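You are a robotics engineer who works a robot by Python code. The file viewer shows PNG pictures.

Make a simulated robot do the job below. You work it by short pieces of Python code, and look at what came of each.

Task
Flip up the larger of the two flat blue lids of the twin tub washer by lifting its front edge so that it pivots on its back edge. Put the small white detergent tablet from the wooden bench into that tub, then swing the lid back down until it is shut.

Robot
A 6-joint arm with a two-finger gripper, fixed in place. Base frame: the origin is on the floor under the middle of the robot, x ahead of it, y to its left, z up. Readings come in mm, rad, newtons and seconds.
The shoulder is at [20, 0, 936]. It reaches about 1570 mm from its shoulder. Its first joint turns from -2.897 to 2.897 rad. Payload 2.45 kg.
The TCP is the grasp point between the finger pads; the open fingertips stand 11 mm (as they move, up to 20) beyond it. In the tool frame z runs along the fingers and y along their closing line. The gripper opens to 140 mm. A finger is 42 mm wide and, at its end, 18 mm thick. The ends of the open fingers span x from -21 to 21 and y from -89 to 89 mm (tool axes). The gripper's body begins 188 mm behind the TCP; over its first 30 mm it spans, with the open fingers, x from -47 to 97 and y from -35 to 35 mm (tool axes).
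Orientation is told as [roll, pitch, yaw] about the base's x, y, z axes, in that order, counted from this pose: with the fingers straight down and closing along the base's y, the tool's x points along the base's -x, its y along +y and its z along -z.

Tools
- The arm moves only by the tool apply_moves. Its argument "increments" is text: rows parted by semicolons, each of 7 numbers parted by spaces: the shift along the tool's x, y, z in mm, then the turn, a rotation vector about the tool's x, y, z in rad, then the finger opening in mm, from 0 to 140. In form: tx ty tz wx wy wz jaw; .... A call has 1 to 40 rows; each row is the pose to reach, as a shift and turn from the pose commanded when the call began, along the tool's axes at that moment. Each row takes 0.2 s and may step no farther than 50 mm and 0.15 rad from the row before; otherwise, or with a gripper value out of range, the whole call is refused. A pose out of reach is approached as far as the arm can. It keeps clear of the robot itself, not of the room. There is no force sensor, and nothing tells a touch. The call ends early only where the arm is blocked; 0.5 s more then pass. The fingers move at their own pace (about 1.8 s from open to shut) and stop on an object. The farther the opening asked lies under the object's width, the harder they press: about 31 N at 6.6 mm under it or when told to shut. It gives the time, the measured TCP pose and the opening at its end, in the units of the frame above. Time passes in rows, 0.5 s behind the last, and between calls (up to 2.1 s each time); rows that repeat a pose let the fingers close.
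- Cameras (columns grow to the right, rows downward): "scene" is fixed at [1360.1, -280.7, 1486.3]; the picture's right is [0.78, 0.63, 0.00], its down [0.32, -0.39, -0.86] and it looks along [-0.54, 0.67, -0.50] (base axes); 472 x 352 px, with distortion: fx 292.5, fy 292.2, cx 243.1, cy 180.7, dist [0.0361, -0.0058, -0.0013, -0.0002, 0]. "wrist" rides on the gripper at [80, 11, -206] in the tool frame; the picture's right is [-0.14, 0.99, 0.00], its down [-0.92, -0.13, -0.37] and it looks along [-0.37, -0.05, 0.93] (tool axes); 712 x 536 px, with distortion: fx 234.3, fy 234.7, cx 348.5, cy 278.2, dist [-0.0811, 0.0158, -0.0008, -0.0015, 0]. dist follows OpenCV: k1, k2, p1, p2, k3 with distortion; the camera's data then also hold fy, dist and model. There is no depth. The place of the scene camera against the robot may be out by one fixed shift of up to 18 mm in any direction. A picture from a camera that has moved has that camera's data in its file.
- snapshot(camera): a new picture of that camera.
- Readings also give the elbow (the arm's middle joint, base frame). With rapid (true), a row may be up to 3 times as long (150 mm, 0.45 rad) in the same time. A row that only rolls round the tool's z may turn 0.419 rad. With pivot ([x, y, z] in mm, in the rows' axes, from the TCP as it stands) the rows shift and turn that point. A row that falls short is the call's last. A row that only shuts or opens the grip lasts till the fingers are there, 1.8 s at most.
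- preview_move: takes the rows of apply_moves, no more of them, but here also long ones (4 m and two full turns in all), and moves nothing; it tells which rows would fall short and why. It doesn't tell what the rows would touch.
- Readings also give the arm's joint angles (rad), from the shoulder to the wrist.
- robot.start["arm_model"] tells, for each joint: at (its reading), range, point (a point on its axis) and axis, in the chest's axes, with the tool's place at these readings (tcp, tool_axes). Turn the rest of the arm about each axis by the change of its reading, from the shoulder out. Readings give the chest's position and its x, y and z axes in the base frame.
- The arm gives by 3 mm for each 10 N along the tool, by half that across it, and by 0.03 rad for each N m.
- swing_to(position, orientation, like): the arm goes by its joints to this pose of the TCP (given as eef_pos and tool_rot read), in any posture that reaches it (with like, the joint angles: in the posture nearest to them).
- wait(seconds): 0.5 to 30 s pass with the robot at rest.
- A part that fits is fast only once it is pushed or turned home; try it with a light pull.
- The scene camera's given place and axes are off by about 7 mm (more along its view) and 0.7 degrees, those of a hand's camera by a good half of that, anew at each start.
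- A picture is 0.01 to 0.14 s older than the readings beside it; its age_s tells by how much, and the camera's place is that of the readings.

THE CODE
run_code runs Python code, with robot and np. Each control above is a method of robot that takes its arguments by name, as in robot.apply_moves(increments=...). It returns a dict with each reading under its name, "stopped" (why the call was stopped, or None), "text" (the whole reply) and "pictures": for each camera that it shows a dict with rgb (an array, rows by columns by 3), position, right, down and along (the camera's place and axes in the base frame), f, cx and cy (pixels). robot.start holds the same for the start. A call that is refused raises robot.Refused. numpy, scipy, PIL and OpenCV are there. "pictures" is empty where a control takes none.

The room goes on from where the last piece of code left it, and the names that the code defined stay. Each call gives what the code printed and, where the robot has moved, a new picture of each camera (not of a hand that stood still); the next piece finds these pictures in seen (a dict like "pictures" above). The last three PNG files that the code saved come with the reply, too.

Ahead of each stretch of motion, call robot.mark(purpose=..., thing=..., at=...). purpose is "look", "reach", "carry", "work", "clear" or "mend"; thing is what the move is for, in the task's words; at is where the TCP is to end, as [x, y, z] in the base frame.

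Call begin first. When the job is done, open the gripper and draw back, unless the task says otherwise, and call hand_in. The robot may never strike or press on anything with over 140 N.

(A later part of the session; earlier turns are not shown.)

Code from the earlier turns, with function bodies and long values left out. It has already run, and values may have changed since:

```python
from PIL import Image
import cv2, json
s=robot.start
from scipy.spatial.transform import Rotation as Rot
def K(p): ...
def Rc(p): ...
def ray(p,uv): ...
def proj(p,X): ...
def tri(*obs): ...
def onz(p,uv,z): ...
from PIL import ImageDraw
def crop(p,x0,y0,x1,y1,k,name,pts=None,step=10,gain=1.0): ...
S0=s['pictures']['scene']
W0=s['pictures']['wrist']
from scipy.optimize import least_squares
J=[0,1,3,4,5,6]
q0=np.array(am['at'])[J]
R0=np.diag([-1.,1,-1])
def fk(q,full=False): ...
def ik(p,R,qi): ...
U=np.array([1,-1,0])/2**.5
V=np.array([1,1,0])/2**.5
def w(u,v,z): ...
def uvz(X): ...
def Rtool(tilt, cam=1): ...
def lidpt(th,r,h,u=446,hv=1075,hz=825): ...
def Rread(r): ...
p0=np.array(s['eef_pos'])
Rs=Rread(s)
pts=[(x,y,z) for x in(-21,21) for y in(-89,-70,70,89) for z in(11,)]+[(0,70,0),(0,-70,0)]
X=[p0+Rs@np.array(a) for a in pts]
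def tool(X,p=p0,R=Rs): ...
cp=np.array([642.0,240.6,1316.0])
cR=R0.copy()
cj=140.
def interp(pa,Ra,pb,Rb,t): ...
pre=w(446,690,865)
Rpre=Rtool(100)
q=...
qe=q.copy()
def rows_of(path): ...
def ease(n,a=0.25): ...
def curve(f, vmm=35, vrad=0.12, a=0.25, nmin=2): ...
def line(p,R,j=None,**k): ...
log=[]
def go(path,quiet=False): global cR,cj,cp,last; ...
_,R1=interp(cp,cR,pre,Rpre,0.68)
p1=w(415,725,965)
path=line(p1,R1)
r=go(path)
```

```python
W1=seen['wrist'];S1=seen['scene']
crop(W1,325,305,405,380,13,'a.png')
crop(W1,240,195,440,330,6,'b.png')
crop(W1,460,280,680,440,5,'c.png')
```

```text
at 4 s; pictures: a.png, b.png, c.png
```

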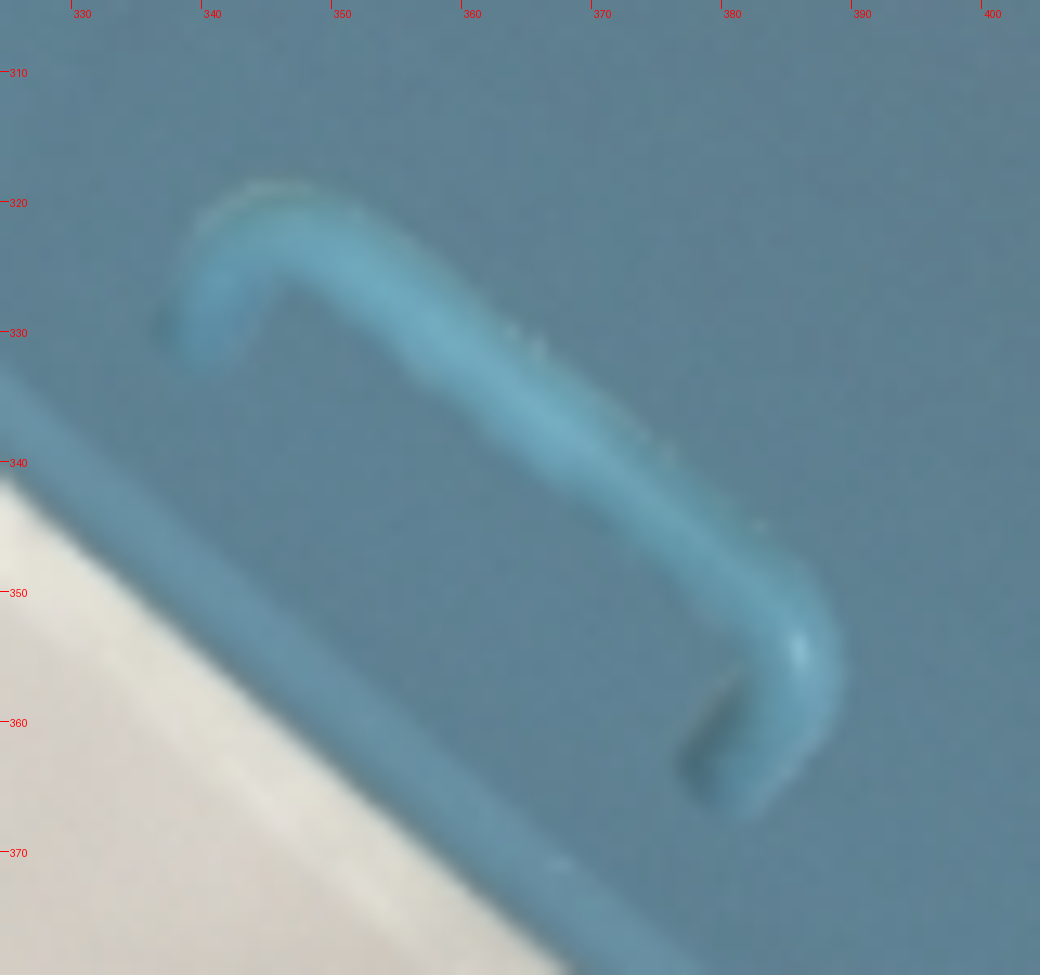

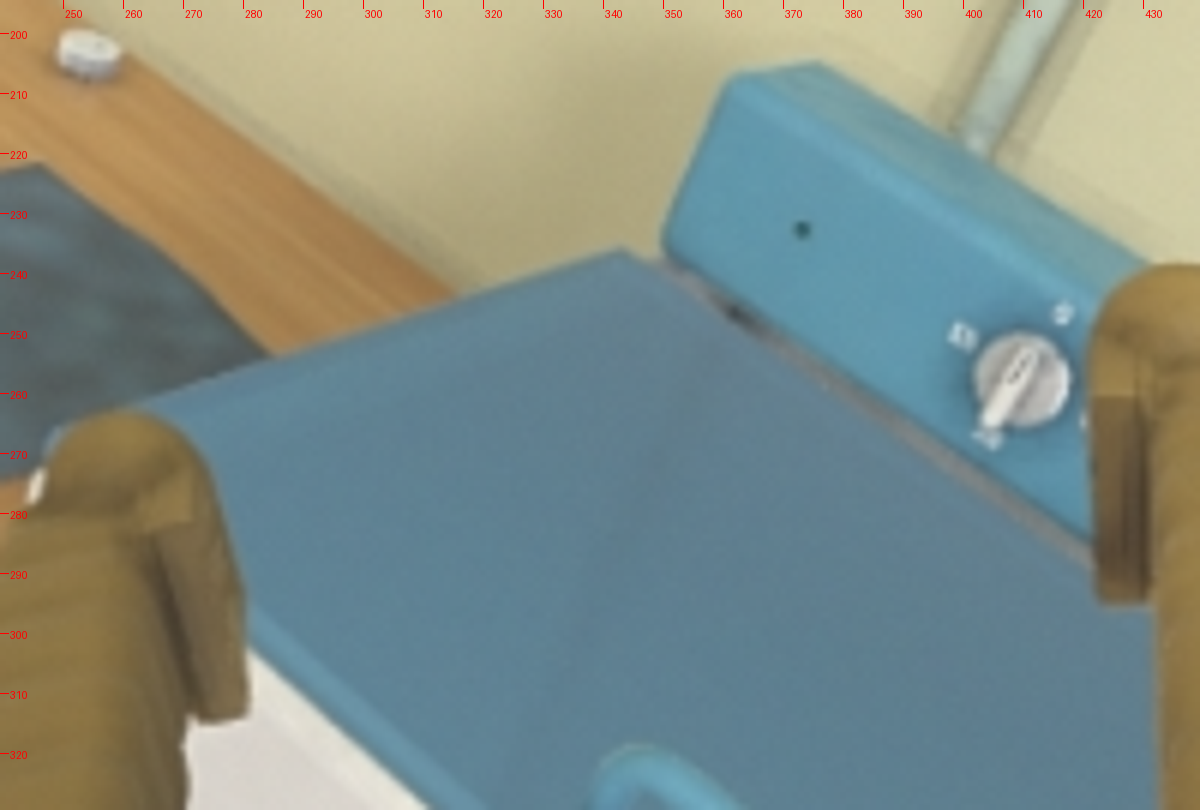

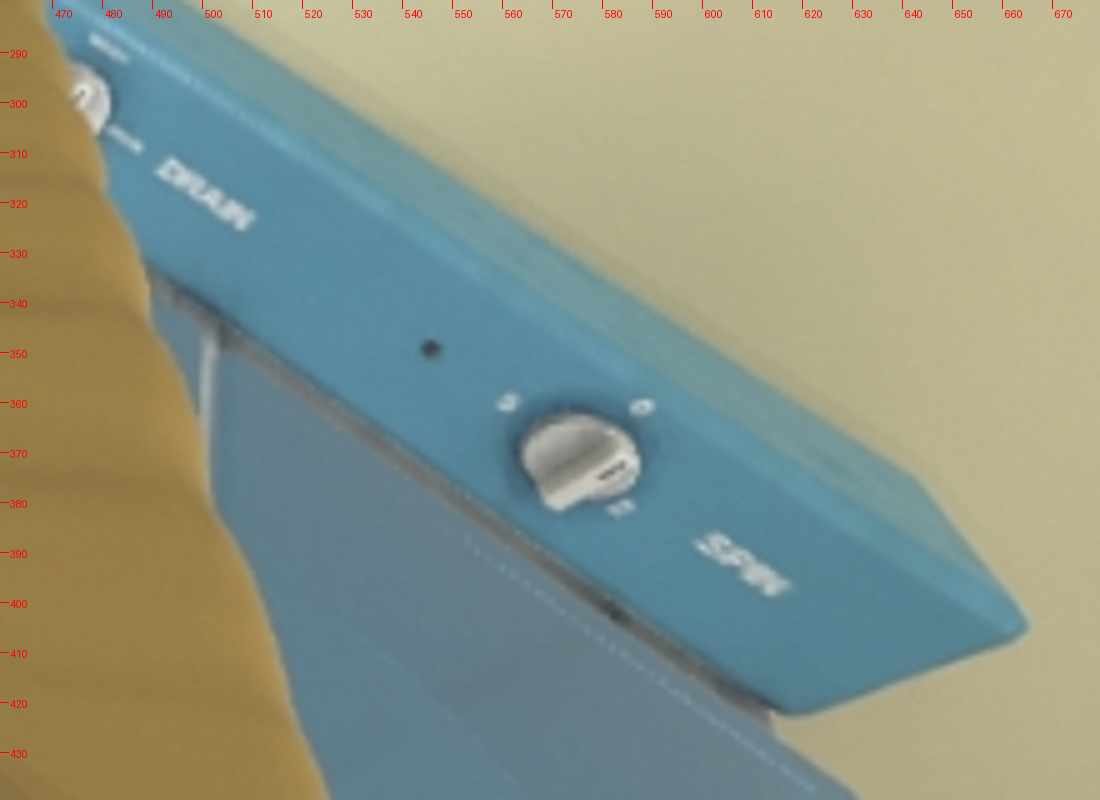

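```python
crop(W1,110,170,280,290,7,'a.png')
crop(S1,105,165,235,240,9,'b.png')
crop(W0,385,40,620,280,5,'c.png')
```

```text
at 4 s; pictures: a.png, b.png, c.png
```

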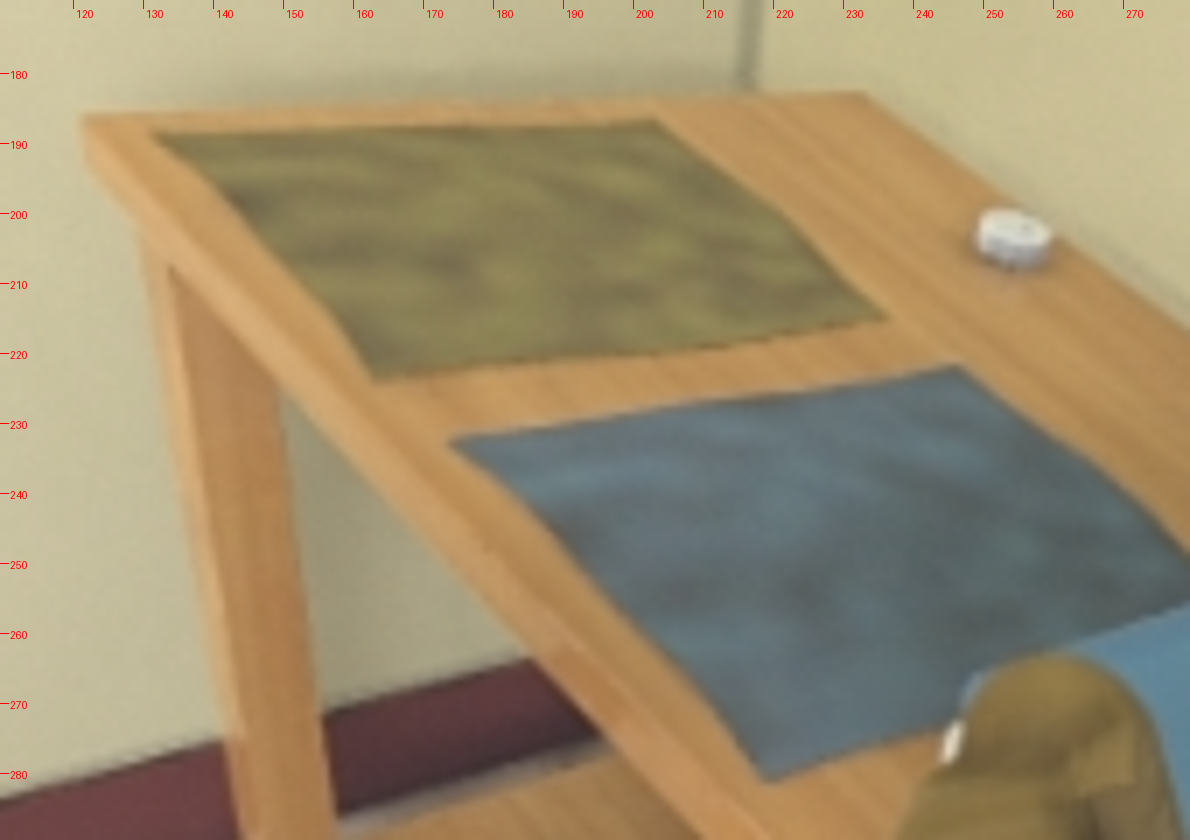

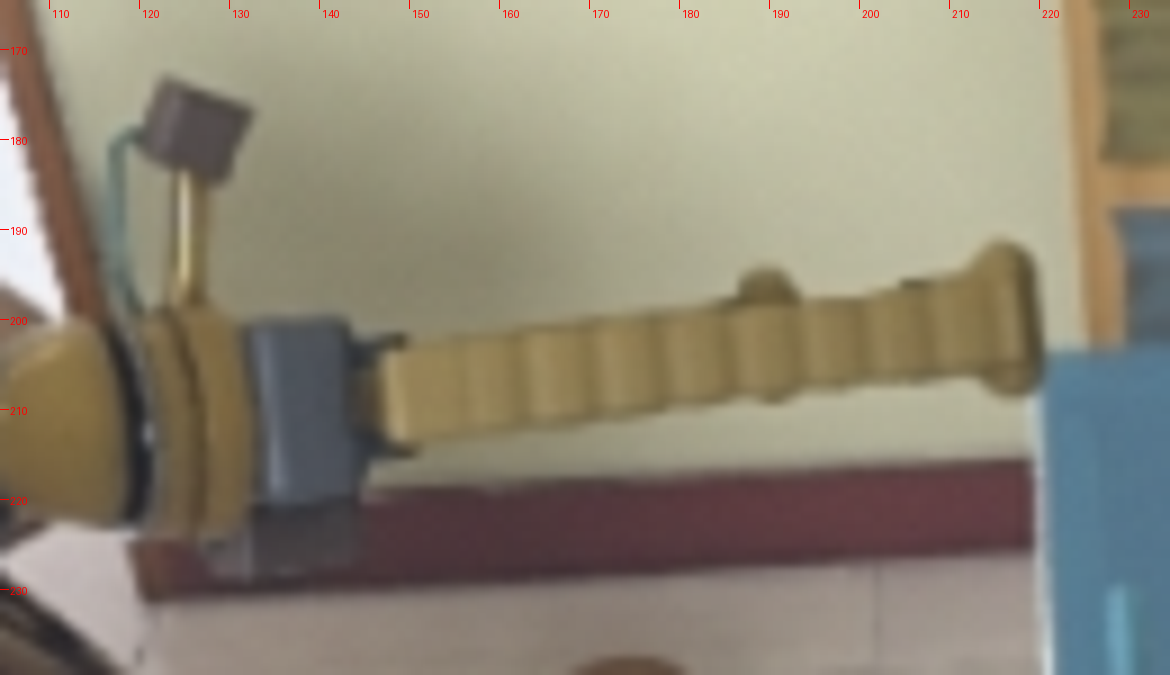

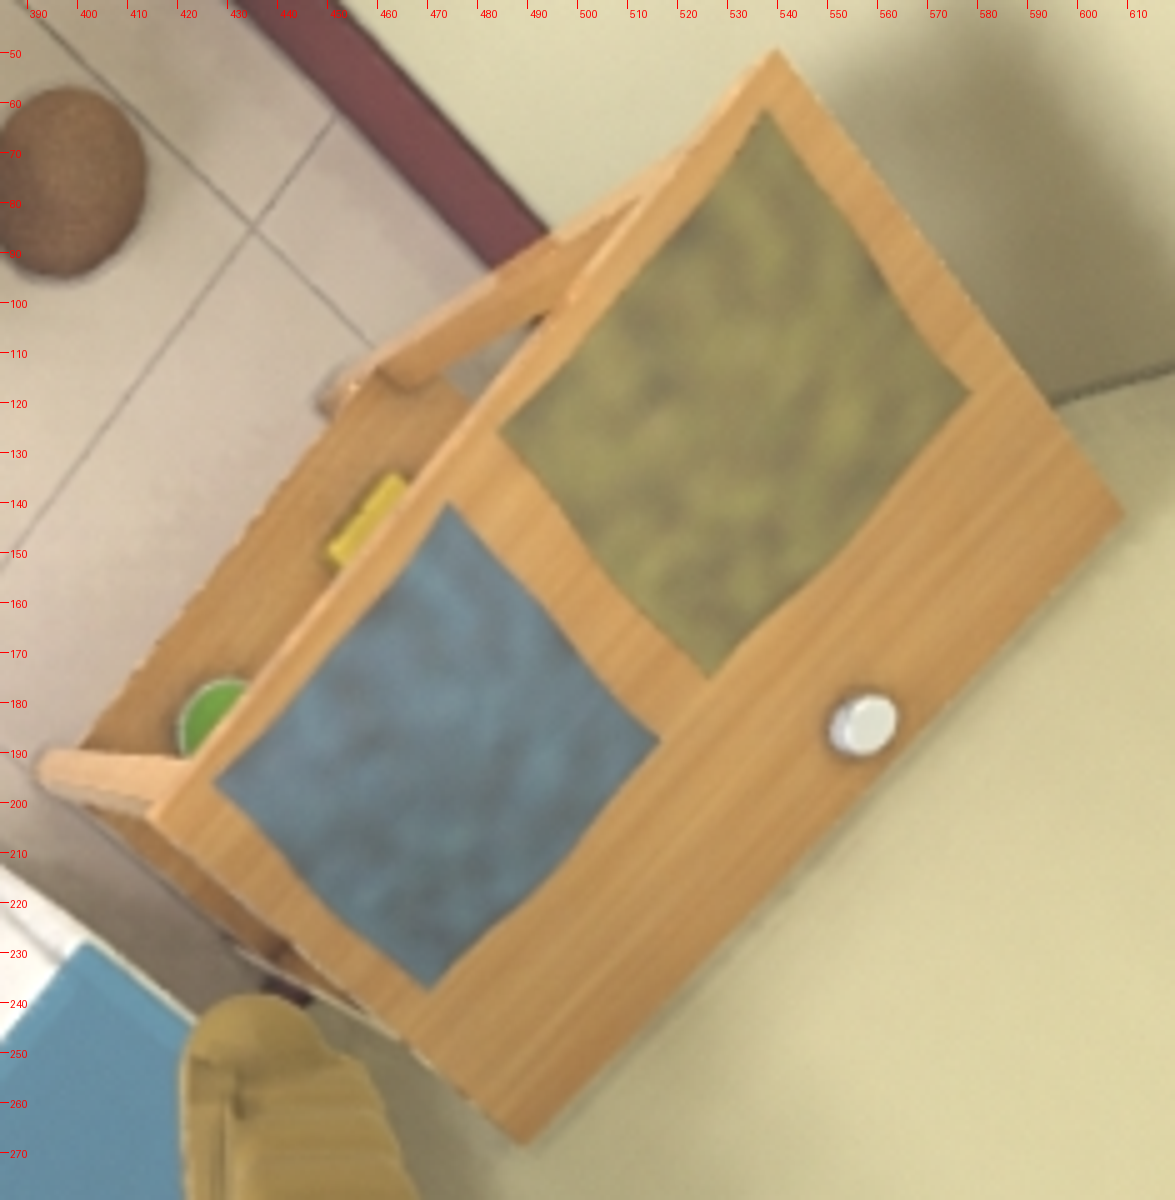

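```python
VIEWS={'S':(S0,None),'W0':(W0,s),'W1':(W1,r)}
OBS={
'dot2':{'S':(373.7,319),'W0':(374.6,395.8),'W1':(545.7,349.2)},
'dot1':{'S':(310.7,200),'W1':(373.2,232.6)},
'lidBL':{'S':(296,200.2),'W1':(343.2,235.8)},
'lidBR':{'S':(341,302),'W0':(380.5,372),'W1':(500.3,346.5)},
'lidFL':{'S':(220,203.7),'W0':(402,227.7),'W1':(248.3,266.2)},
'lidFR':{'S':(225,310.5),'W0':(316.3,332.5)},
'tab':{'S':(288.3,173.9),'W0':(558.6,184.4),'W1':(254.8,202)},
'postL':{'W0':(368.8,280.5),'W1':(340,330.5)},
'postR':{'W0':(353.7,298.5),'W1':(380,364),'S':(230,253.5)},
'bFL':{'S':(222.3,161.5),'W0':(540.2,49.5),'W1':(121.5,186.2)},
'bBL':{'S':(287.5,159.5),'W0':(609.7,142.3),'W1':(233,182.7)},
'g1':{'S':(226.3,163.6),'W0':(537.5,61.2),'W1':(130.8,188.5)},
'g2':{'S':(264.3,162.7),'W0':(579.3,118),'W1':(203,186.7)},
'g3':{'S':(269.5,181.5),'W0':(526.3,175.5),'W1':(236.5,215)},
'g4':{'S':(226.8,182.3),'W0':(484,125.8),'W1':(162.8,224)},
'b1':{'S':(228,187.7),'W0':(474.2,139.8),'W1':(173.5,232.4)},
'b2':{'S':(272.5,186.8),'W0':(516.7,187.5),'W1':(246.5,221.6)},
'b4':{'W0':(427.2,196),'W1':(219,281.2)},
'conBR':{'W0':(359,441.5),'W1':(643,375)},
'conBL':{'S':(329.7,180.7),'W0':(506.7,315),'W1':(376,204.7)},
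'tile':{'W0':(435.3,85.7),'W1':(101,328.5),'S':(202,239.3)},
}
LEVEL=[['lidBL','lidBR','lidFL','lidFR','postL','postR'],['bFL','bBL','g1','g2','g3','g4','b1','b2','b4'],['dot1','dot2'],['conBL','conBR']]
# points on the tool seen by the scene camera: (reading, tool xyz, pixel)
TOOLOBS=[(s,(0,-79,2),(132,76)),(s,(0,79,2),(182.5,68)),(r,(0,-79,2),(216.5,199.8))]
def corr(p,x,kind):
    p=dict(p);R=Rc(p);d=x[:6] if kind=='S' else x[6:12]
    p['position']=np.array(p['position'])+R@d[:3];Rn=R@Rot.from_rotvec(d[3:]).as_matrix()
    p['right'],p['down'],p['along']=Rn.T;return p
def BA(verbose=True):
    global CAL,PTS
    names=list(OBS)
    X0=np.array([tri(*[(VIEWS[v][0],uv) for v,uv in OBS[n].items()])[0] for n in names])
    def f(x):
        X=dict(zip(names,x[12:].reshape(-1,3)));res=[]
        C={v:corr(VIEWS[v][0],x,v[0]) for v in VIEWS}
        for n in names:
            for v,uv in OBS[n].items():res+=list((proj(C[v],X[n])[0]-uv)/0.6)
        for g in LEVEL:
            z=np.array([X[n][2] for n in g]);res+=list((z-z.mean())/1.0)
        res.append(X['tile'][2]/1.0)
        for rd,t,uv in TOOLOBS:res+=list((proj(C['S'],np.array(rd['eef_pos'])+Rread(rd)@np.array(t))[0]-uv)/1.0)
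        res+=list(x[:3]/11)+list(x[3:6]/0.009)+list(x[6:9]/2.5)+list(x[9:12]/0.005)
        return np.array(res)
    o=least_squares(f,np.r_[np.zeros(12),X0.ravel()],loss='soft_l1',x_scale=np.r_[[1,1,1,.002,.002,.002]*2,np.ones(X0.size)])
    CAL=o.x[:12];PTS=dict(zip(names,o.x[12:].reshape(-1,3)))
    if verbose:
        print('cal',CAL,'cost',o.cost)
        for n in names:print(n,uvz(PTS[n]).round(1),{v:(proj(corr(VIEWS[v][0],CAL,v[0]),PTS[n])[0]-uv).round(1).tolist() for v,uv in OBS[n].items()})
BA()
```

```text
cal [10.16  16.18   4.677 -0.003 -0.005 -0.015  0.362  3.168 -1.53   0.001
  0.001  0.005] cost 40.13125509537078
dot2 [ 770.7 1118.3  853.7] {'S': [-0.2, 0.4], 'W0': [0.2, -0.2], 'W1': [0.1, -0.3]}
dot1 [ 281.  1119.   853.5] {'S': [-0.1, 0.0], 'W1': [0.1, -0.1]}
lidBL [ 218.7 1083.1  812.2] {'S': [-0.0, 0.0], 'W1': [0.0, -0.1]}
lidBR [ 689.3 1082.3  811.9] {'S': [0.2, -0.3], 'W0': [-0.6, -0.7], 'W1': [0.3, -0.2]}
lidFL [218.4 779.7 812.4] {'S': [0.0, -0.1], 'W0': [0.3, 0.6], 'W1': [-0.3, 0.2]}
lidFR [688.4 779.6 811.8] {'S': [-0.0, -0.4], 'W0': [-0.3, 0.5]}
tab [-258.3 1176.8  665.1] {'S': [0.2, -0.0], 'W0': [-0.0, 0.1], 'W1': [-0.2, -0.0]}
postL [413.5 805.5 812.4] {'W0': [0.3, 0.3], 'W1': [-0.2, 0.2]}
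postR [493.4 804.7 812.9] {'W0': [0.4, -0.3], 'W1': [-0.1, 0.4], 'S': [0.5, 0.1]}
bFL [-477.3  808.7  647.5] {'S': [0.1, 0.1], 'W0': [-0.1, 0.1], 'W1': [-0.0, -0.4]}
bBL [-477.8 1224.   647.7] {'S': [0.2, -0.2], 'W0': [-0.1, -0.0], 'W1': [-0.0, 0.1]}
g1 [-453.4  826.4  647.6] {'S': [-0.9, -0.4], 'W0': [0.1, 0.1], 'W1': [0.1, 0.1]}
g2 [-448.3 1069.1  647.6] {'S': [0.0, -0.4], 'W0': [-0.1, 0.0], 'W1': [0.0, -0.1]}
g3 [-207.  1062.1  647.9] {'S': [0.4, 0.3], 'W0': [-0.1, -0.4], 'W1': [0.1, 0.1]}
g4 [-214.7  821.9  647.7] {'S': [-0.4, 0.6], 'W0': [0.0, -0.2], 'W1': [0.3, -0.1]}
b1 [-162.7  826.8  647.7] {'S': [-0.2, 0.1], 'W0': [0.2, 0.0], 'W1': [0.0, 0.1]}
b2 [-155.7 1067.3  647.7] {'S': [0.0, -0.1], 'W0': [0.1, 0.1], 'W1': [-0.1, 0.2]}
b4 [ 75.  822.  647.7] {'W0': [-0.1, -0.1], 'W1': [0.1, -0.1]}
conBR [ 982.8 1204.5  897.8] {'W0': [0.4, 0.0], 'W1': [-0.1, 0.3]}
conBL [ 218.  1208.8  897.3] {'S': [0.2, -0.1], 'W0': [-0.3, -0.0], 'W1': [0.0, -0.5]}
tile [-500.5  642.4   -0. ] {'W0': [-0.0, 0.2], 'W1': [-0.1, -0.3], 'S': [-0.1, 0.1]}
at 4 s; pictures: none, as the robot has not moved
```

```python
def onv(p,uv,v):
    o,d=ray(p,uv);return uvz(o+d*(v-o@V)/(d@V))
def onu(p,uv,u):
    o,d=ray(p,uv);return uvz(o+d*(u-o@U)/(d@U))
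def rect(p,f,a,b,k,name,step=10,gain=1):
    # rectified view on a plane: f(a,b)->xyz ; a to the right, b up
    A,B=np.meshgrid(np.arange(a[0],a[1],1/k),np.arange(b[1],b[0],-1/k))
    O=f(0,0);X=O+A[...,None]*(f(1,0)-O)+B[...,None]*(f(0,1)-O)
    uv=proj(p,X.reshape(-1,3)).reshape(*A.shape,2).astype(np.float32)
    im=cv2.remap(p['rgb'],uv[...,0],uv[...,1],cv2.INTER_CUBIC).astype(float)
    if gain!=1:m=im.mean((0,1));im=(im-m)*gain+m
    im=Image.fromarray(im.clip(0,255).astype(np.uint8));d=ImageDraw.Draw(im)
    for x in range((a[0]//step+1)*step,a[1],step):
        d.line([((x-a[0])*k,0),((x-a[0])*k,8)],fill=(255,0,0));d.text(((x-a[0])*k+2,8),str(x),fill=(255,0,0))
        for y in range((b[0]//step+1)*step,b[1],step):d.ellipse([(x-a[0])*k-1,(b[1]-y)*k-1,(x-a[0])*k+1,(b[1]-y)*k+1],fill=(255,0,0))
    for y in range((b[0]//step+1)*step,b[1],step):
        d.line([(0,(b[1]-y)*k),(8,(b[1]-y)*k)],fill=(255,0,0));d.text((10,(b[1]-y)*k-4),str(y),fill=(255,0,0))
    im.save(name)
C1=corr(W1,CAL,'W');C0=corr(W0,CAL,'W');CS=corr(S0,CAL,'S')
rect(C1,lambda a,b:w(a,805,b),(395,515),(795,855),9,'a.png',gain=2)
rect(C1,lambda a,b:w(a,779.7,b),(380,520),(770,830),8,'b.png',gain=1)
rect(CS,lambda a,b:w(a,b,812),(180,760),(750,1130),2,'c.png',step=50,gain=2)
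```

```text
at 4 s; pictures: a.png, b.png, c.png
```

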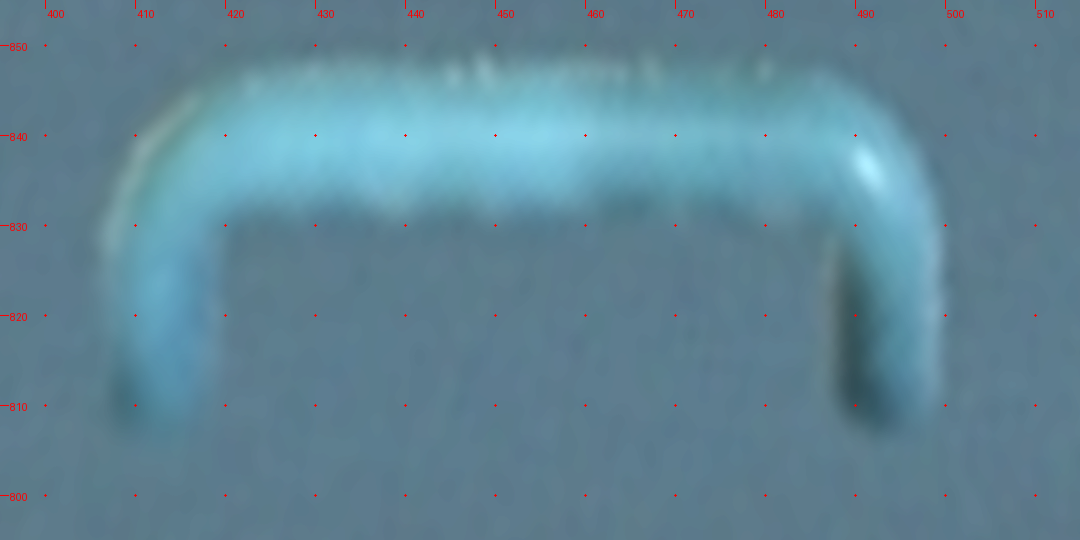

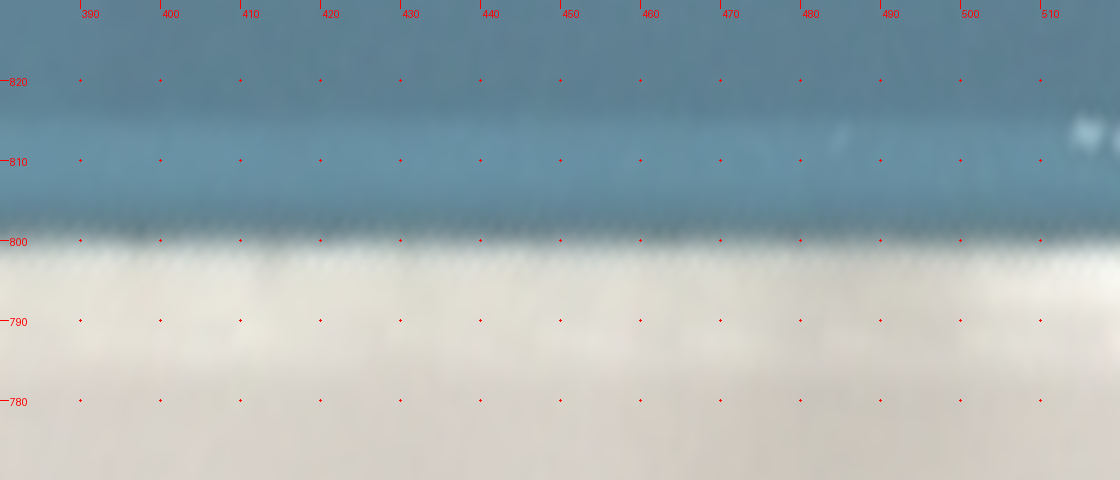

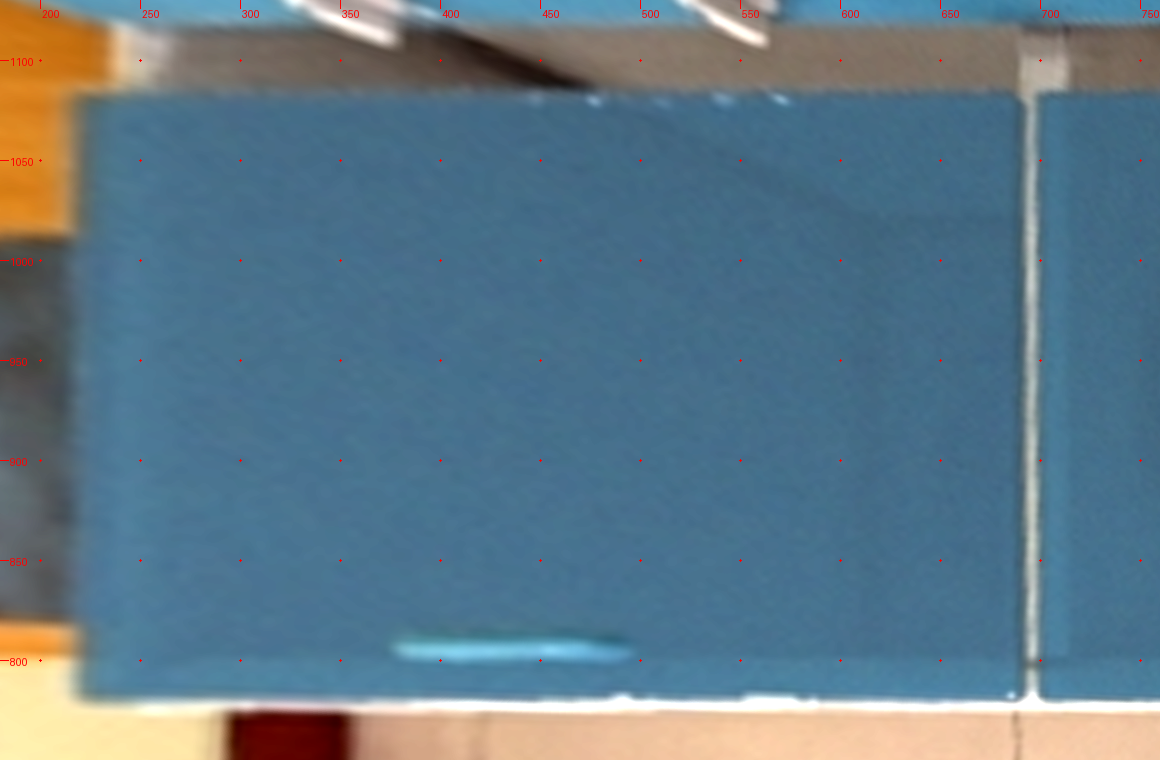

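```python
ALPHA=102
path=line(w(453.3,745,848),Rtool(ALPHA),126);print(len(path))
print(robot.preview_move(increments=rows_of(path))['text'])
r2=go(path)
```

```text
10
every row is in reach
t 6.9 stopped None uvz [453.  743.5 848.3] err tool [ 0.6 -0.3 -1.4] rot [-0.001 -0.003  0.002] gap 126.5 q [0.024, 0.899, 0.0, 2.281, 2.327, 1.803, -0.026]
at 7 s; pictures: scene, wrist
```

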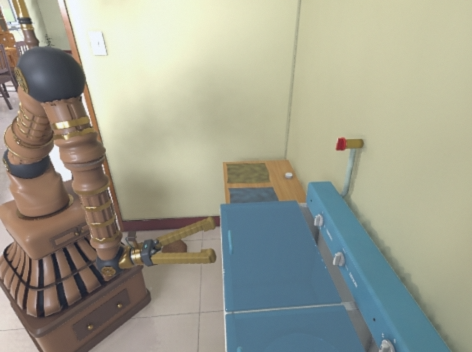

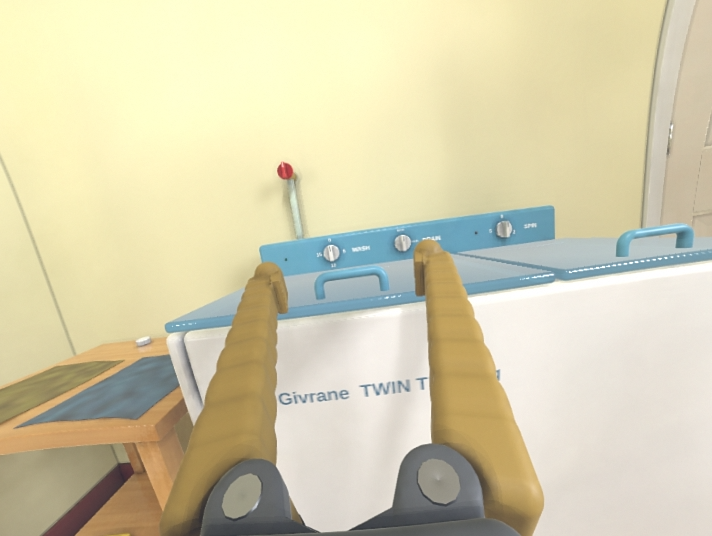

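```python
W2=seen['wrist'];S2=seen['scene']
C2=corr(W2,CAL,'W')
crop(W2,250,225,450,325,6,'a.png',proj(C2,[PTS[n] for n in('dot1','postL','postR','lidBL')]))
rect(C2,lambda a,b:w(a,805,b),(395,515),(785,855),9,'b.png',gain=1)
crop(W2,125,310,205,360,12,'c.png',proj(C2,[PTS[n] for n in('tab','lidFL')]))
print(proj(C2,[PTS[n] for n in('dot1','dot2','postL','postR','lidBL','lidBR','lidFL','lidFR','tab')]))
```

```text
[[285.377 258.493]
 [475.428 231.781]
 [321.602 298.216]
 [385.298 289.449]
 [260.054 279.836]
 [451.075 253.431]
 [165.027 323.216]
 [554.037 271.78 ]
 [142.506 338.557]]
at 7 s; pictures: a.png, b.png, c.png
```

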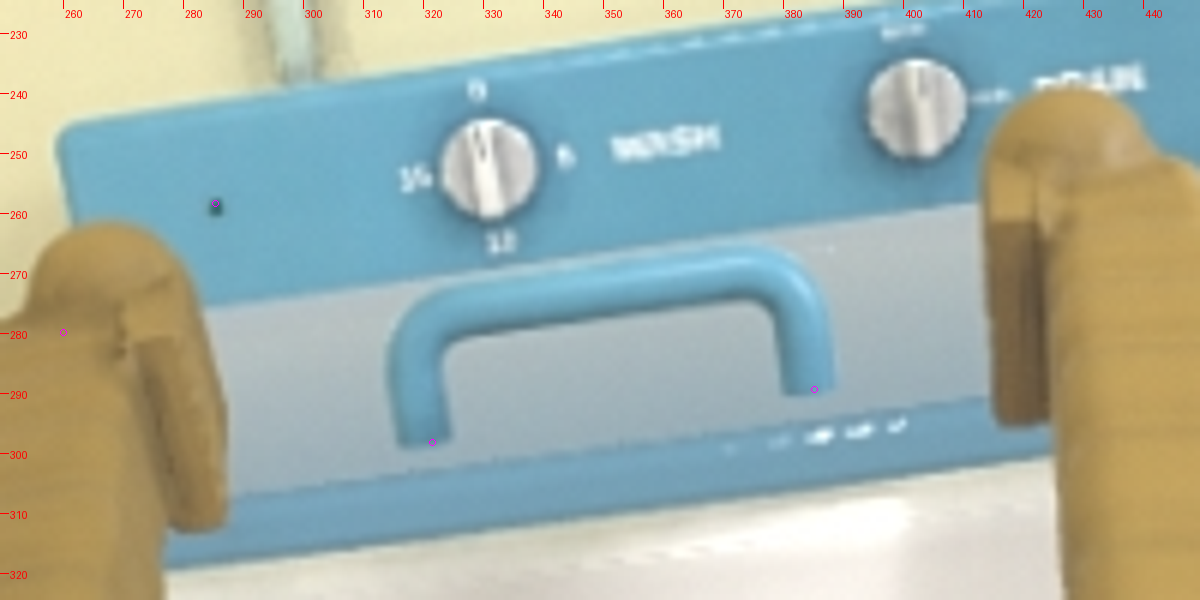

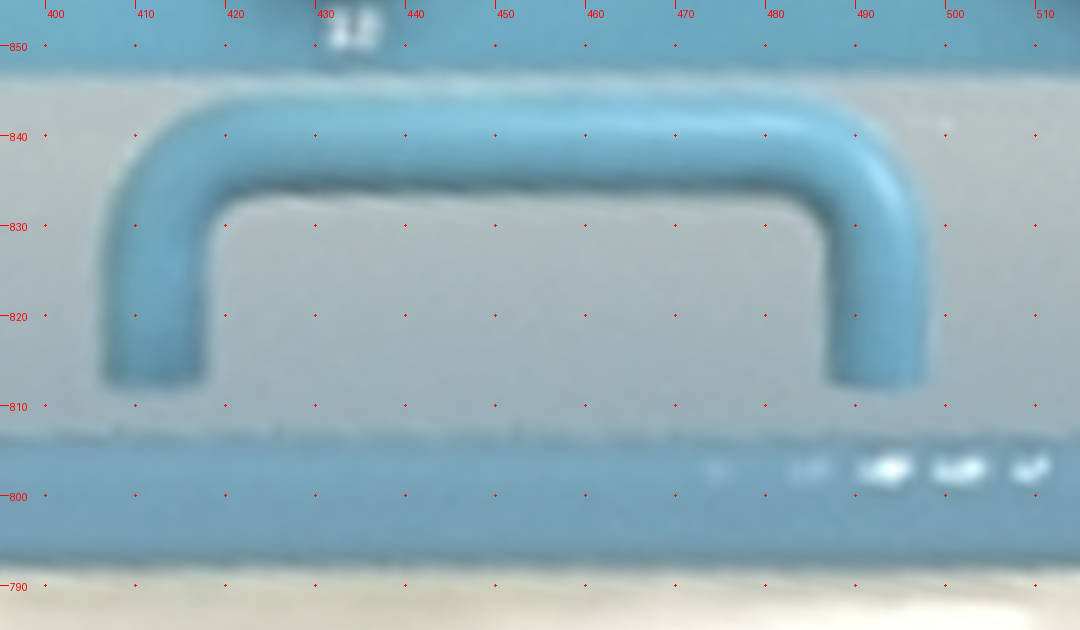

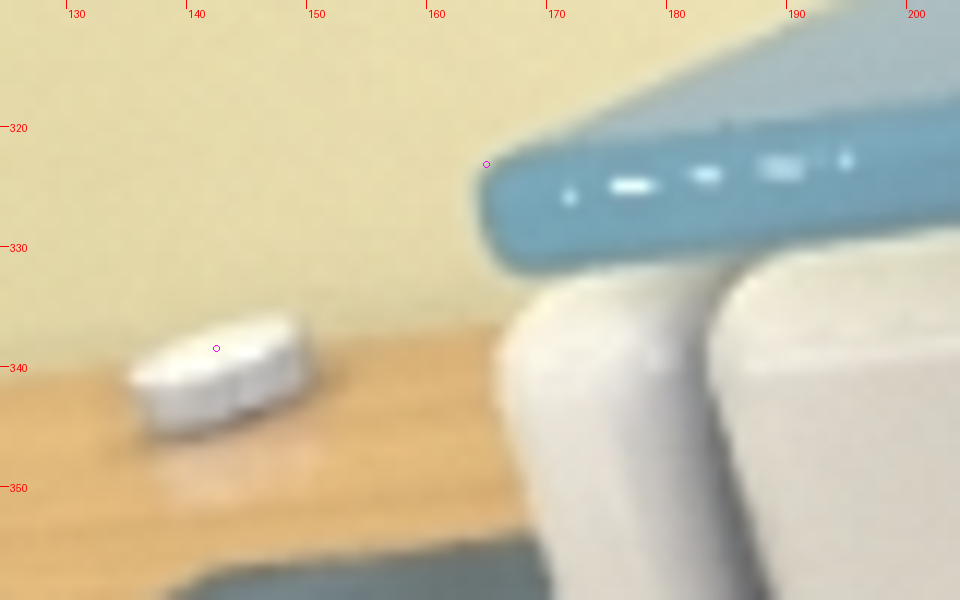

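```python
VIEWS['W2']=(W2,r2)
for n,uv in {'dot1':(285.4,259),'postL':(320.3,298.2),'postR':(384.3,289.5),'tab':(142.2,338.6)}.items():OBS[n]['W2']=uv
BA()
pG=w(452.7,814.5,836.8)
path=line(pG,Rtool(ALPHA),118,vmm=18)
print(len(path))
r3=go(path+[(pG,Rtool(ALPHA),84)])
```

```text
cal [ 9.718 16.111  5.83  -0.003 -0.004 -0.015  0.602  2.461 -1.186  0.
  0.001  0.006] cost 41.152571353890366
dot2 [ 770.2 1117.8  853.9] {'S': [-0.2, 0.4], 'W0': [0.3, -0.1], 'W1': [0.0, -0.2]}
dot1 [ 281.1 1119.2  853.5] {'S': [0.0, 0.1], 'W1': [0.0, 0.0], 'W2': [-0.1, -0.3]}
lidBL [ 219.  1082.9  813. ] {'S': [-0.0, 0.0], 'W1': [0.0, -0.0]}
lidBR [ 688.8 1081.7  812.6] {'S': [0.2, -0.3], 'W0': [-0.6, -0.6], 'W1': [0.4, -0.2]}
lidFL [218.3 780.1 813.1] {'S': [0.0, -0.1], 'W0': [0.4, 0.8], 'W1': [-0.4, 0.2]}
lidFR [687.7 779.5 812.5] {'S': [-0.0, -0.4], 'W0': [-0.3, 0.7]}
tab [-257.6 1176.3  666.4] {'S': [0.1, -0.1], 'W0': [-0.0, 0.0], 'W1': [-0.3, -0.1], 'W2': [0.2, 0.0]}
postL [412.6 805.4 813.3] {'W0': [0.3, 0.3], 'W1': [-0.6, -0.0], 'W2': [0.3, 0.0]}
postR [492.7 804.8 813.6] {'W0': [0.5, -0.2], 'W1': [-0.3, 0.2], 'S': [0.5, -0.0], 'W2': [0.2, -0.0]}
bFL [-476.4  809.3  648.8] {'S': [0.1, 0.1], 'W0': [-0.1, 0.1], 'W1': [-0.1, -0.4]}
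bBL [-476.6 1224.   648.9] {'S': [0.1, -0.2], 'W0': [-0.0, -0.0], 'W1': [-0.1, 0.1]}
g1 [-452.5  827.   648.9] {'S': [-0.9, -0.4], 'W0': [0.2, 0.1], 'W1': [0.1, 0.2]}
g2 [-447.3 1069.4  648.8] {'S': [0.0, -0.5], 'W0': [-0.1, 0.0], 'W1': [0.0, -0.1]}
g3 [-206.2 1062.1  649.1] {'S': [0.4, 0.3], 'W0': [-0.1, -0.4], 'W1': [0.1, 0.1]}
g4 [-214.3  822.3  649. ] {'S': [-0.4, 0.6], 'W0': [0.1, -0.2], 'W1': [0.2, -0.1]}
b1 [-162.3  827.2  649. ] {'S': [-0.2, 0.1], 'W0': [0.2, 0.1], 'W1': [-0.0, 0.1]}
b2 [-155.  1067.3  648.9] {'S': [0.0, -0.2], 'W0': [0.1, 0.2], 'W1': [-0.2, 0.2]}
b4 [ 75.1 822.2 648.9] {'W0': [-0.1, -0.0], 'W1': [0.0, -0.1]}
conBR [ 981.8 1203.4  898.1] {'W0': [0.4, -0.0], 'W1': [-0.0, 0.3]}
conBL [ 218.2 1208.6  897.7] {'S': [0.2, -0.1], 'W0': [-0.3, 0.0], 'W1': [-0.1, -0.4]}
tile [-501.5  643.3   -0. ] {'W0': [-0.0, 0.1], 'W1': [-0.0, -0.2], 'S': [-0.1, 0.2]}
6
t 9.5 stopped None uvz [450.8 813.8 837.9] err tool [ 1.2 -1.9 -0.4] rot [-0.    -0.005  0.   ] gap 96.4 q [-0.052, 0.92, 0.0, 2.185, 2.412, 1.747, 0.024]
at 10 s; pictures: scene, wrist
```

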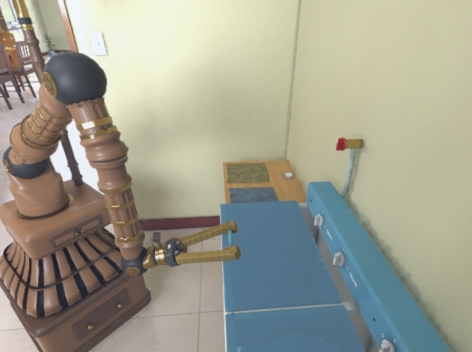

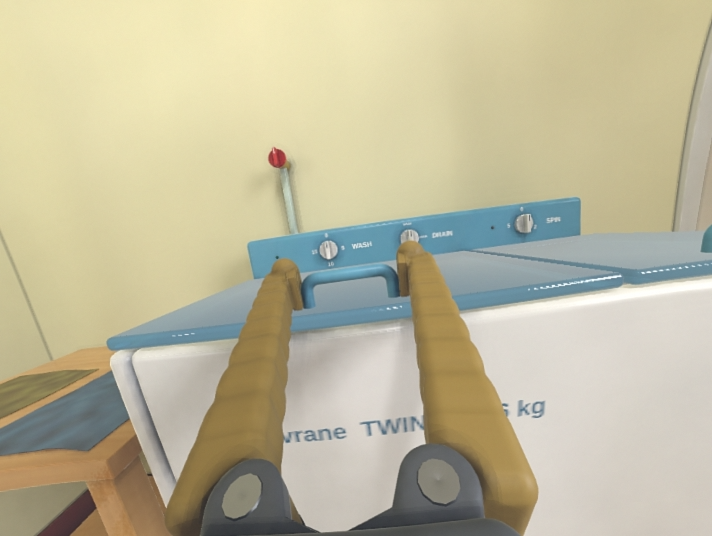

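```python
W3=seen['wrist'];C3=corr(W3,CAL,'W')
crop(W3,265,230,440,335,7,'a.png',proj(C3,[PTS[n] for n in('postL','postR')]))
HV,HZ=1082.3,806.5
def swing(th,p=pG,R=Rtool(ALPHA),hv=None,hz=None):
    H=w(0,HV if hv is None else hv,HZ if hz is None else hz);Q=Rot.from_rotvec(-U*np.radians(th)).as_matrix()
    return H+Q@(p-H),Q@R
q=np.array(r3['joint angles'])[J]
for th in(0,15,30,45,60,70,80,85,90,92,94,96):
    p,R=swing(th);q,e=ik(p,R,q);print(th,uvz(p).round(1),uvz(R[:,2]),q,round(e,1))
```

```text
0 [452.7 814.5 836.8] [-0.     0.978  0.208] [-0.053  0.926  2.18   2.414  1.754  0.024] 0.0
15 [452.7 831.5 905.1] [ 0.     0.999 -0.052] [-0.063  0.692  2.205  2.396  1.336  0.165] 0.0
30 [452.7 865.5 966.6] [-0.     0.951 -0.309] [-0.11   0.518  2.108  2.263  0.883  0.411] 0.0
45 [ 452.7  914.4 1017.3] [-0.     0.839 -0.545] [-0.179  0.447  1.908  1.78   0.51   0.971] 0.0
60 [ 452.7  974.6 1053.6] [-0.     0.669 -0.743] [-0.254  0.485  1.625  0.782  0.502  2.014] 0.0
70 [ 452.7 1019.2 1068.5] [-0.     0.53  -0.848] [-0.302  0.565  1.389  0.383  0.719  2.428] 0.0
80 [ 452.7 1065.6 1075.5] [-0.     0.375 -0.927] [-0.345  0.69   1.101  0.19   1.009  2.628] 0.0
85 [ 452.7 1089.1 1075.9] [ 0.     0.292 -0.956] [-0.365  0.773  0.924  0.13   1.176  2.688] 0.0
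90 [ 452.7 1112.6 1074.3] [-0.     0.208 -0.978] [-0.384  0.882  0.697  0.083  1.37   2.731] 0.0
92 [ 452.7 1121.9 1073.1] [ 0.     0.174 -0.985] [-0.391  0.939  0.577  0.067  1.464  2.745] 0.0
94 [ 452.7 1131.2 1071.5] [-0.     0.139 -0.99 ] [-0.397  1.019  0.407  0.053  1.586  2.758] 0.0
96 [ 452.7 1140.4 1069.7] [ 0.     0.105 -0.995] [-0.404  1.135  0.156  0.04   1.741  2.769] 5.3
at 10 s; pictures: a.png
```

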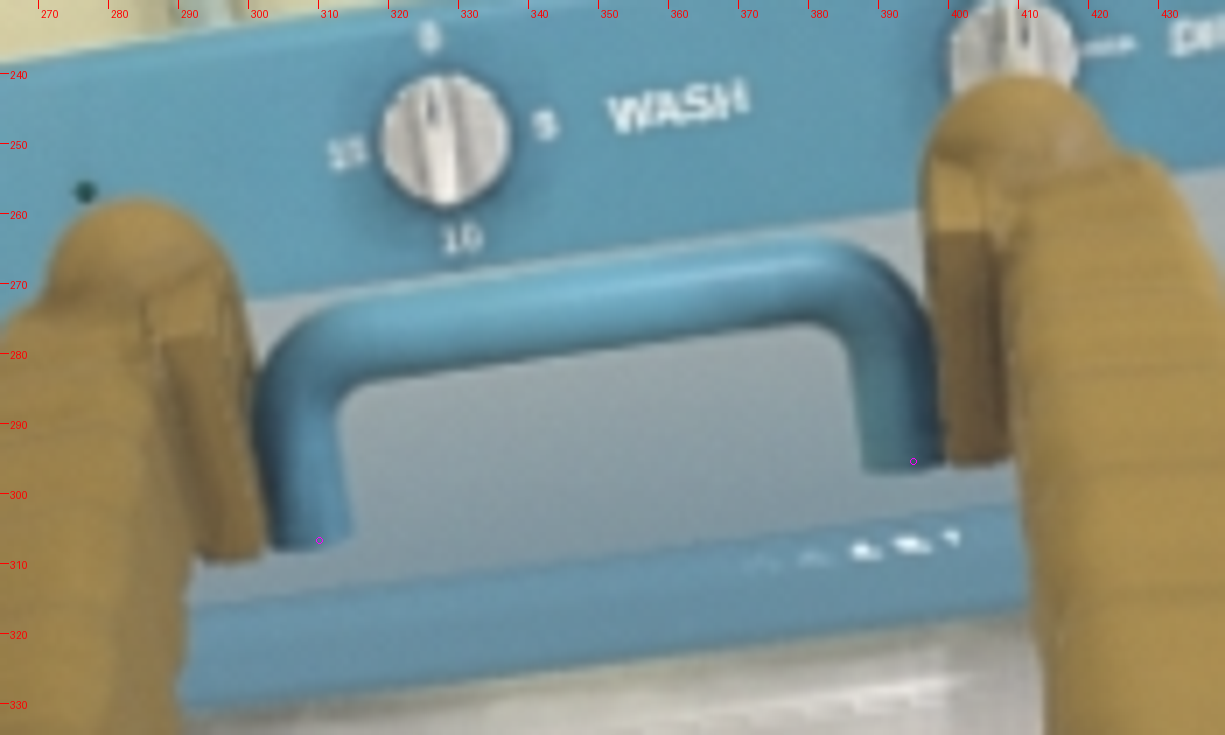

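```python
robot.mark(purpose='work',thing='larger blue lid: flip it up about its back edge',at=[float(x) for x in swing(92)[0]])
def arc(a,b,j=84,vrad=0.075,**k): return curve(lambda t:(*swing(a+(b-a)*t),j),vrad=vrad,**k)
path=arc(0,45);print(len(path))
r4=go(path)
W4=seen if False else None
```

```text
14
t 12.7 stopped None uvz [ 451.6  910.6 1021.2] err tool [ 1.2 -1.1 -5.3] rot [ 0.004 -0.001  0.009] gap 95.5 q [-0.175, 0.44, 0.0, 1.911, 1.758, 0.515, 0.998]
at 13 s; pictures: scene, wrist
```

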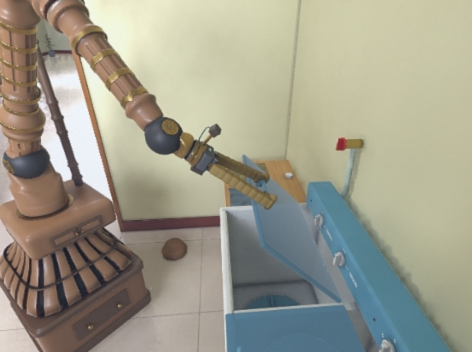

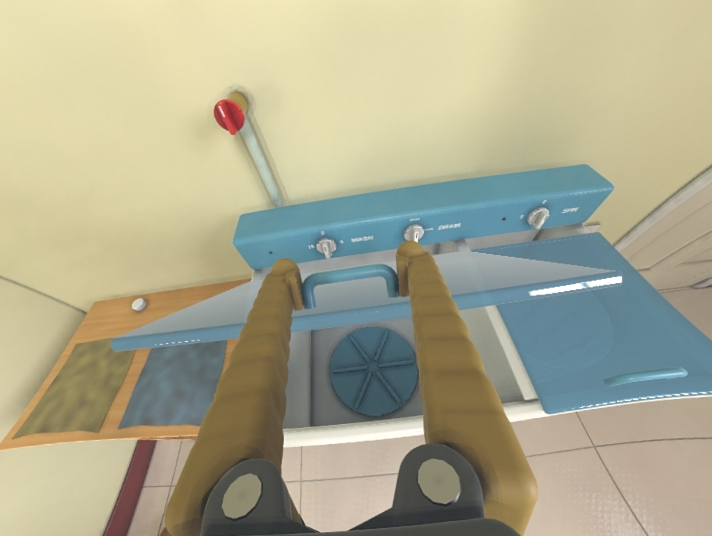

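```python
W4=seen['wrist'];S4=seen['scene'];C4=corr(W4,CAL,'W');CS4=corr(S4,CAL,'S')
def lidp(th,u,v,z,hv,hz): return swing(th,w(u,v,z),np.eye(3),hv,hz)[0]
crop(W4,265,230,440,335,7,'a.png',proj(C4,[lidp(45,u,805,813,1082.3,813) for u in(412.6,492.7)]))
crop(S4,230,145,365,320,6,'b.png',proj(CS4,[lidp(45,u,v,z,1082.3,813) for u in(218.5,688.5) for v in(780,1082.3) for z in(813,801)]))
crop(W4,430,225,640,310,6,'c.png',proj(C4,[lidp(45,u,v,z,1082.3,813) for u in(218.5,688.5) for v in(780,1082.3) for z in(813,801)]))
```

```text
at 13 s; pictures: a.png, b.png, c.png
```

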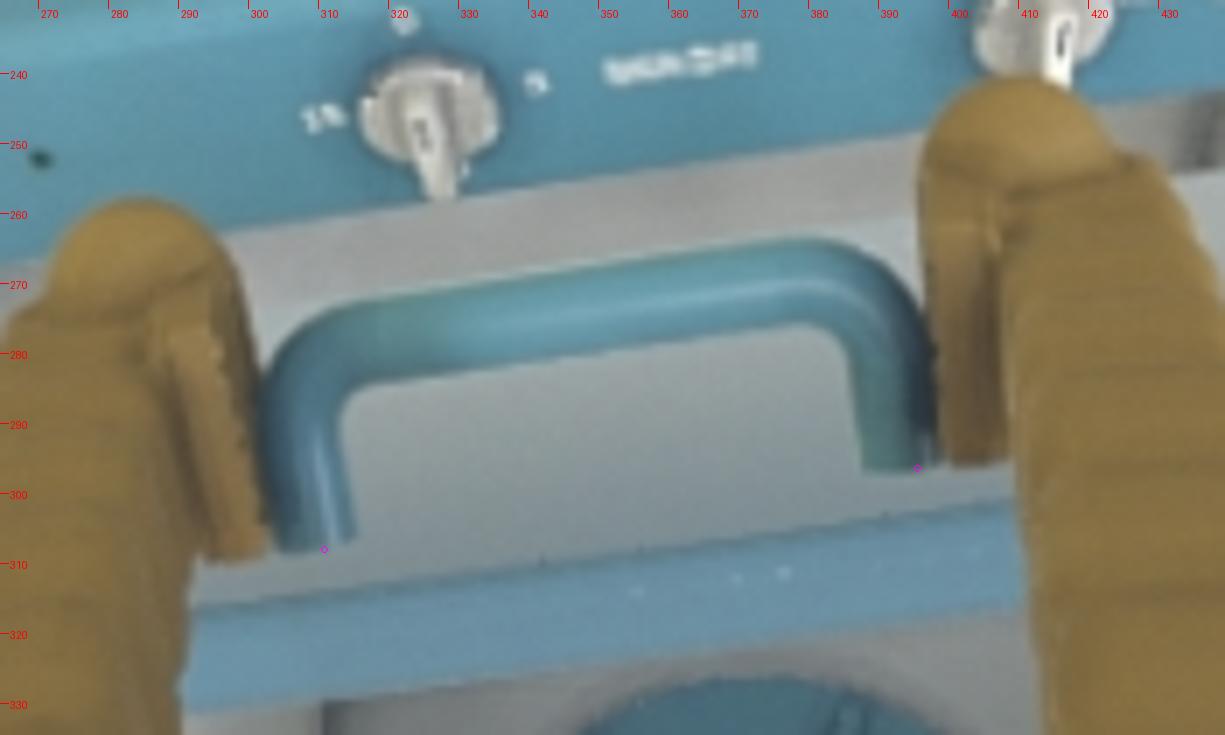

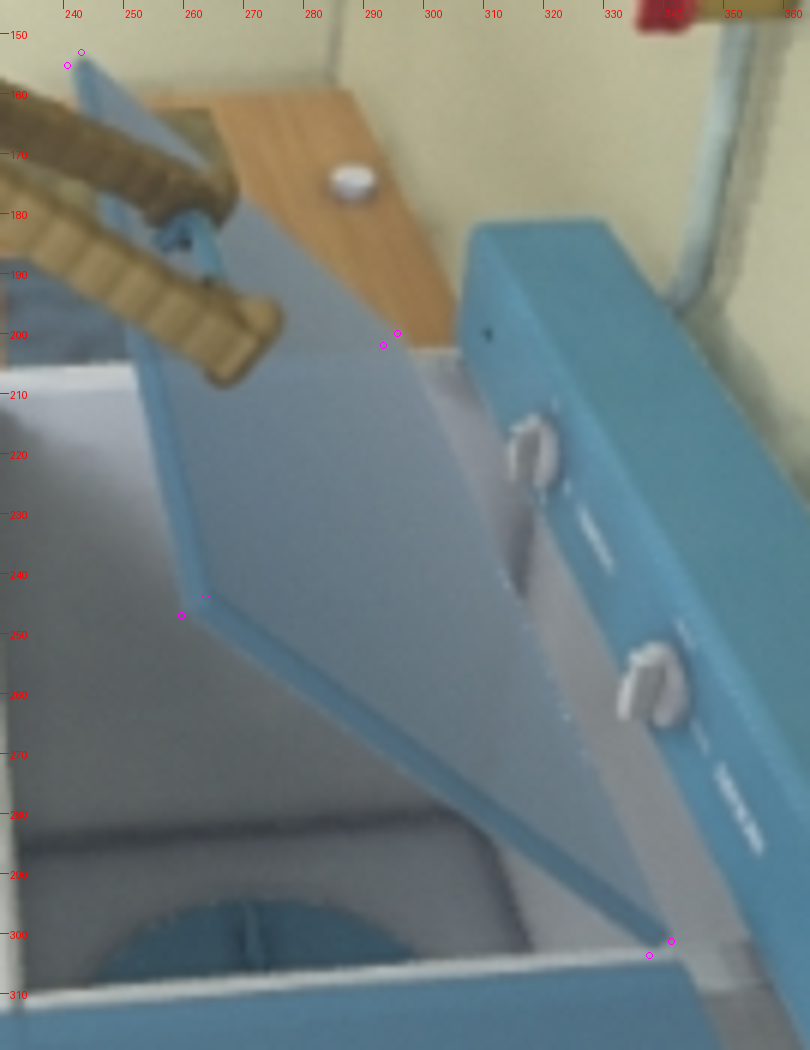

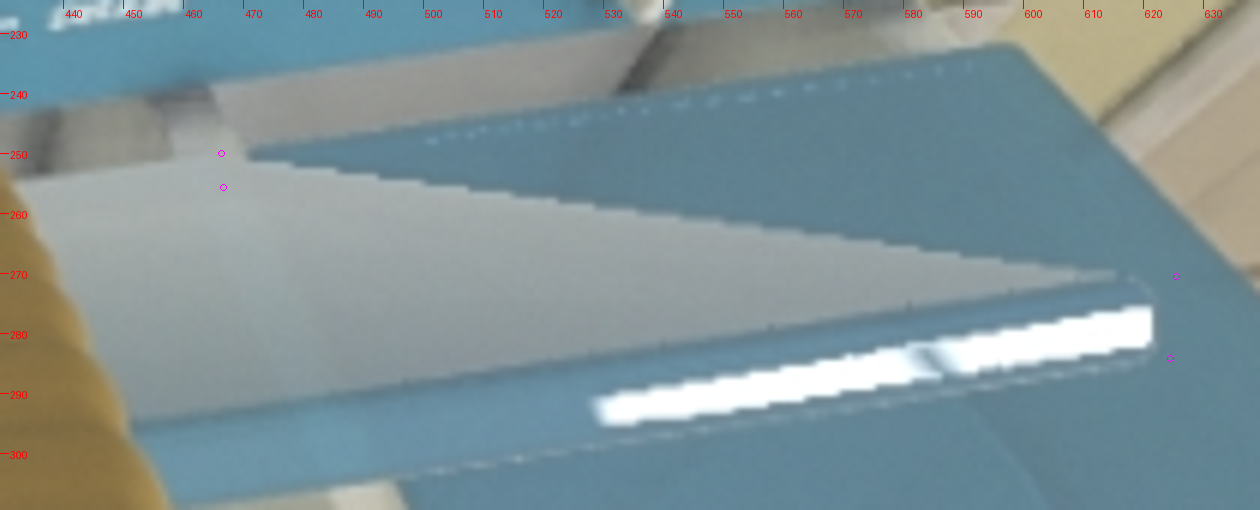

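```python
HV,HZ=1082.3,813.0
path=arc(45,82);print(len(path))
r5=go(path)
```

```text
12
t 15.3 stopped None uvz [ 451.6 1069.1 1082.6] err tool [ 0.8 -1.1 -0.9] rot [0.006 0.002 0.007] gap 94.3 q [-0.349, 0.707, 0.0, 1.047, 0.173, 1.077, 2.653]
at 15 s; pictures: scene, wrist
```

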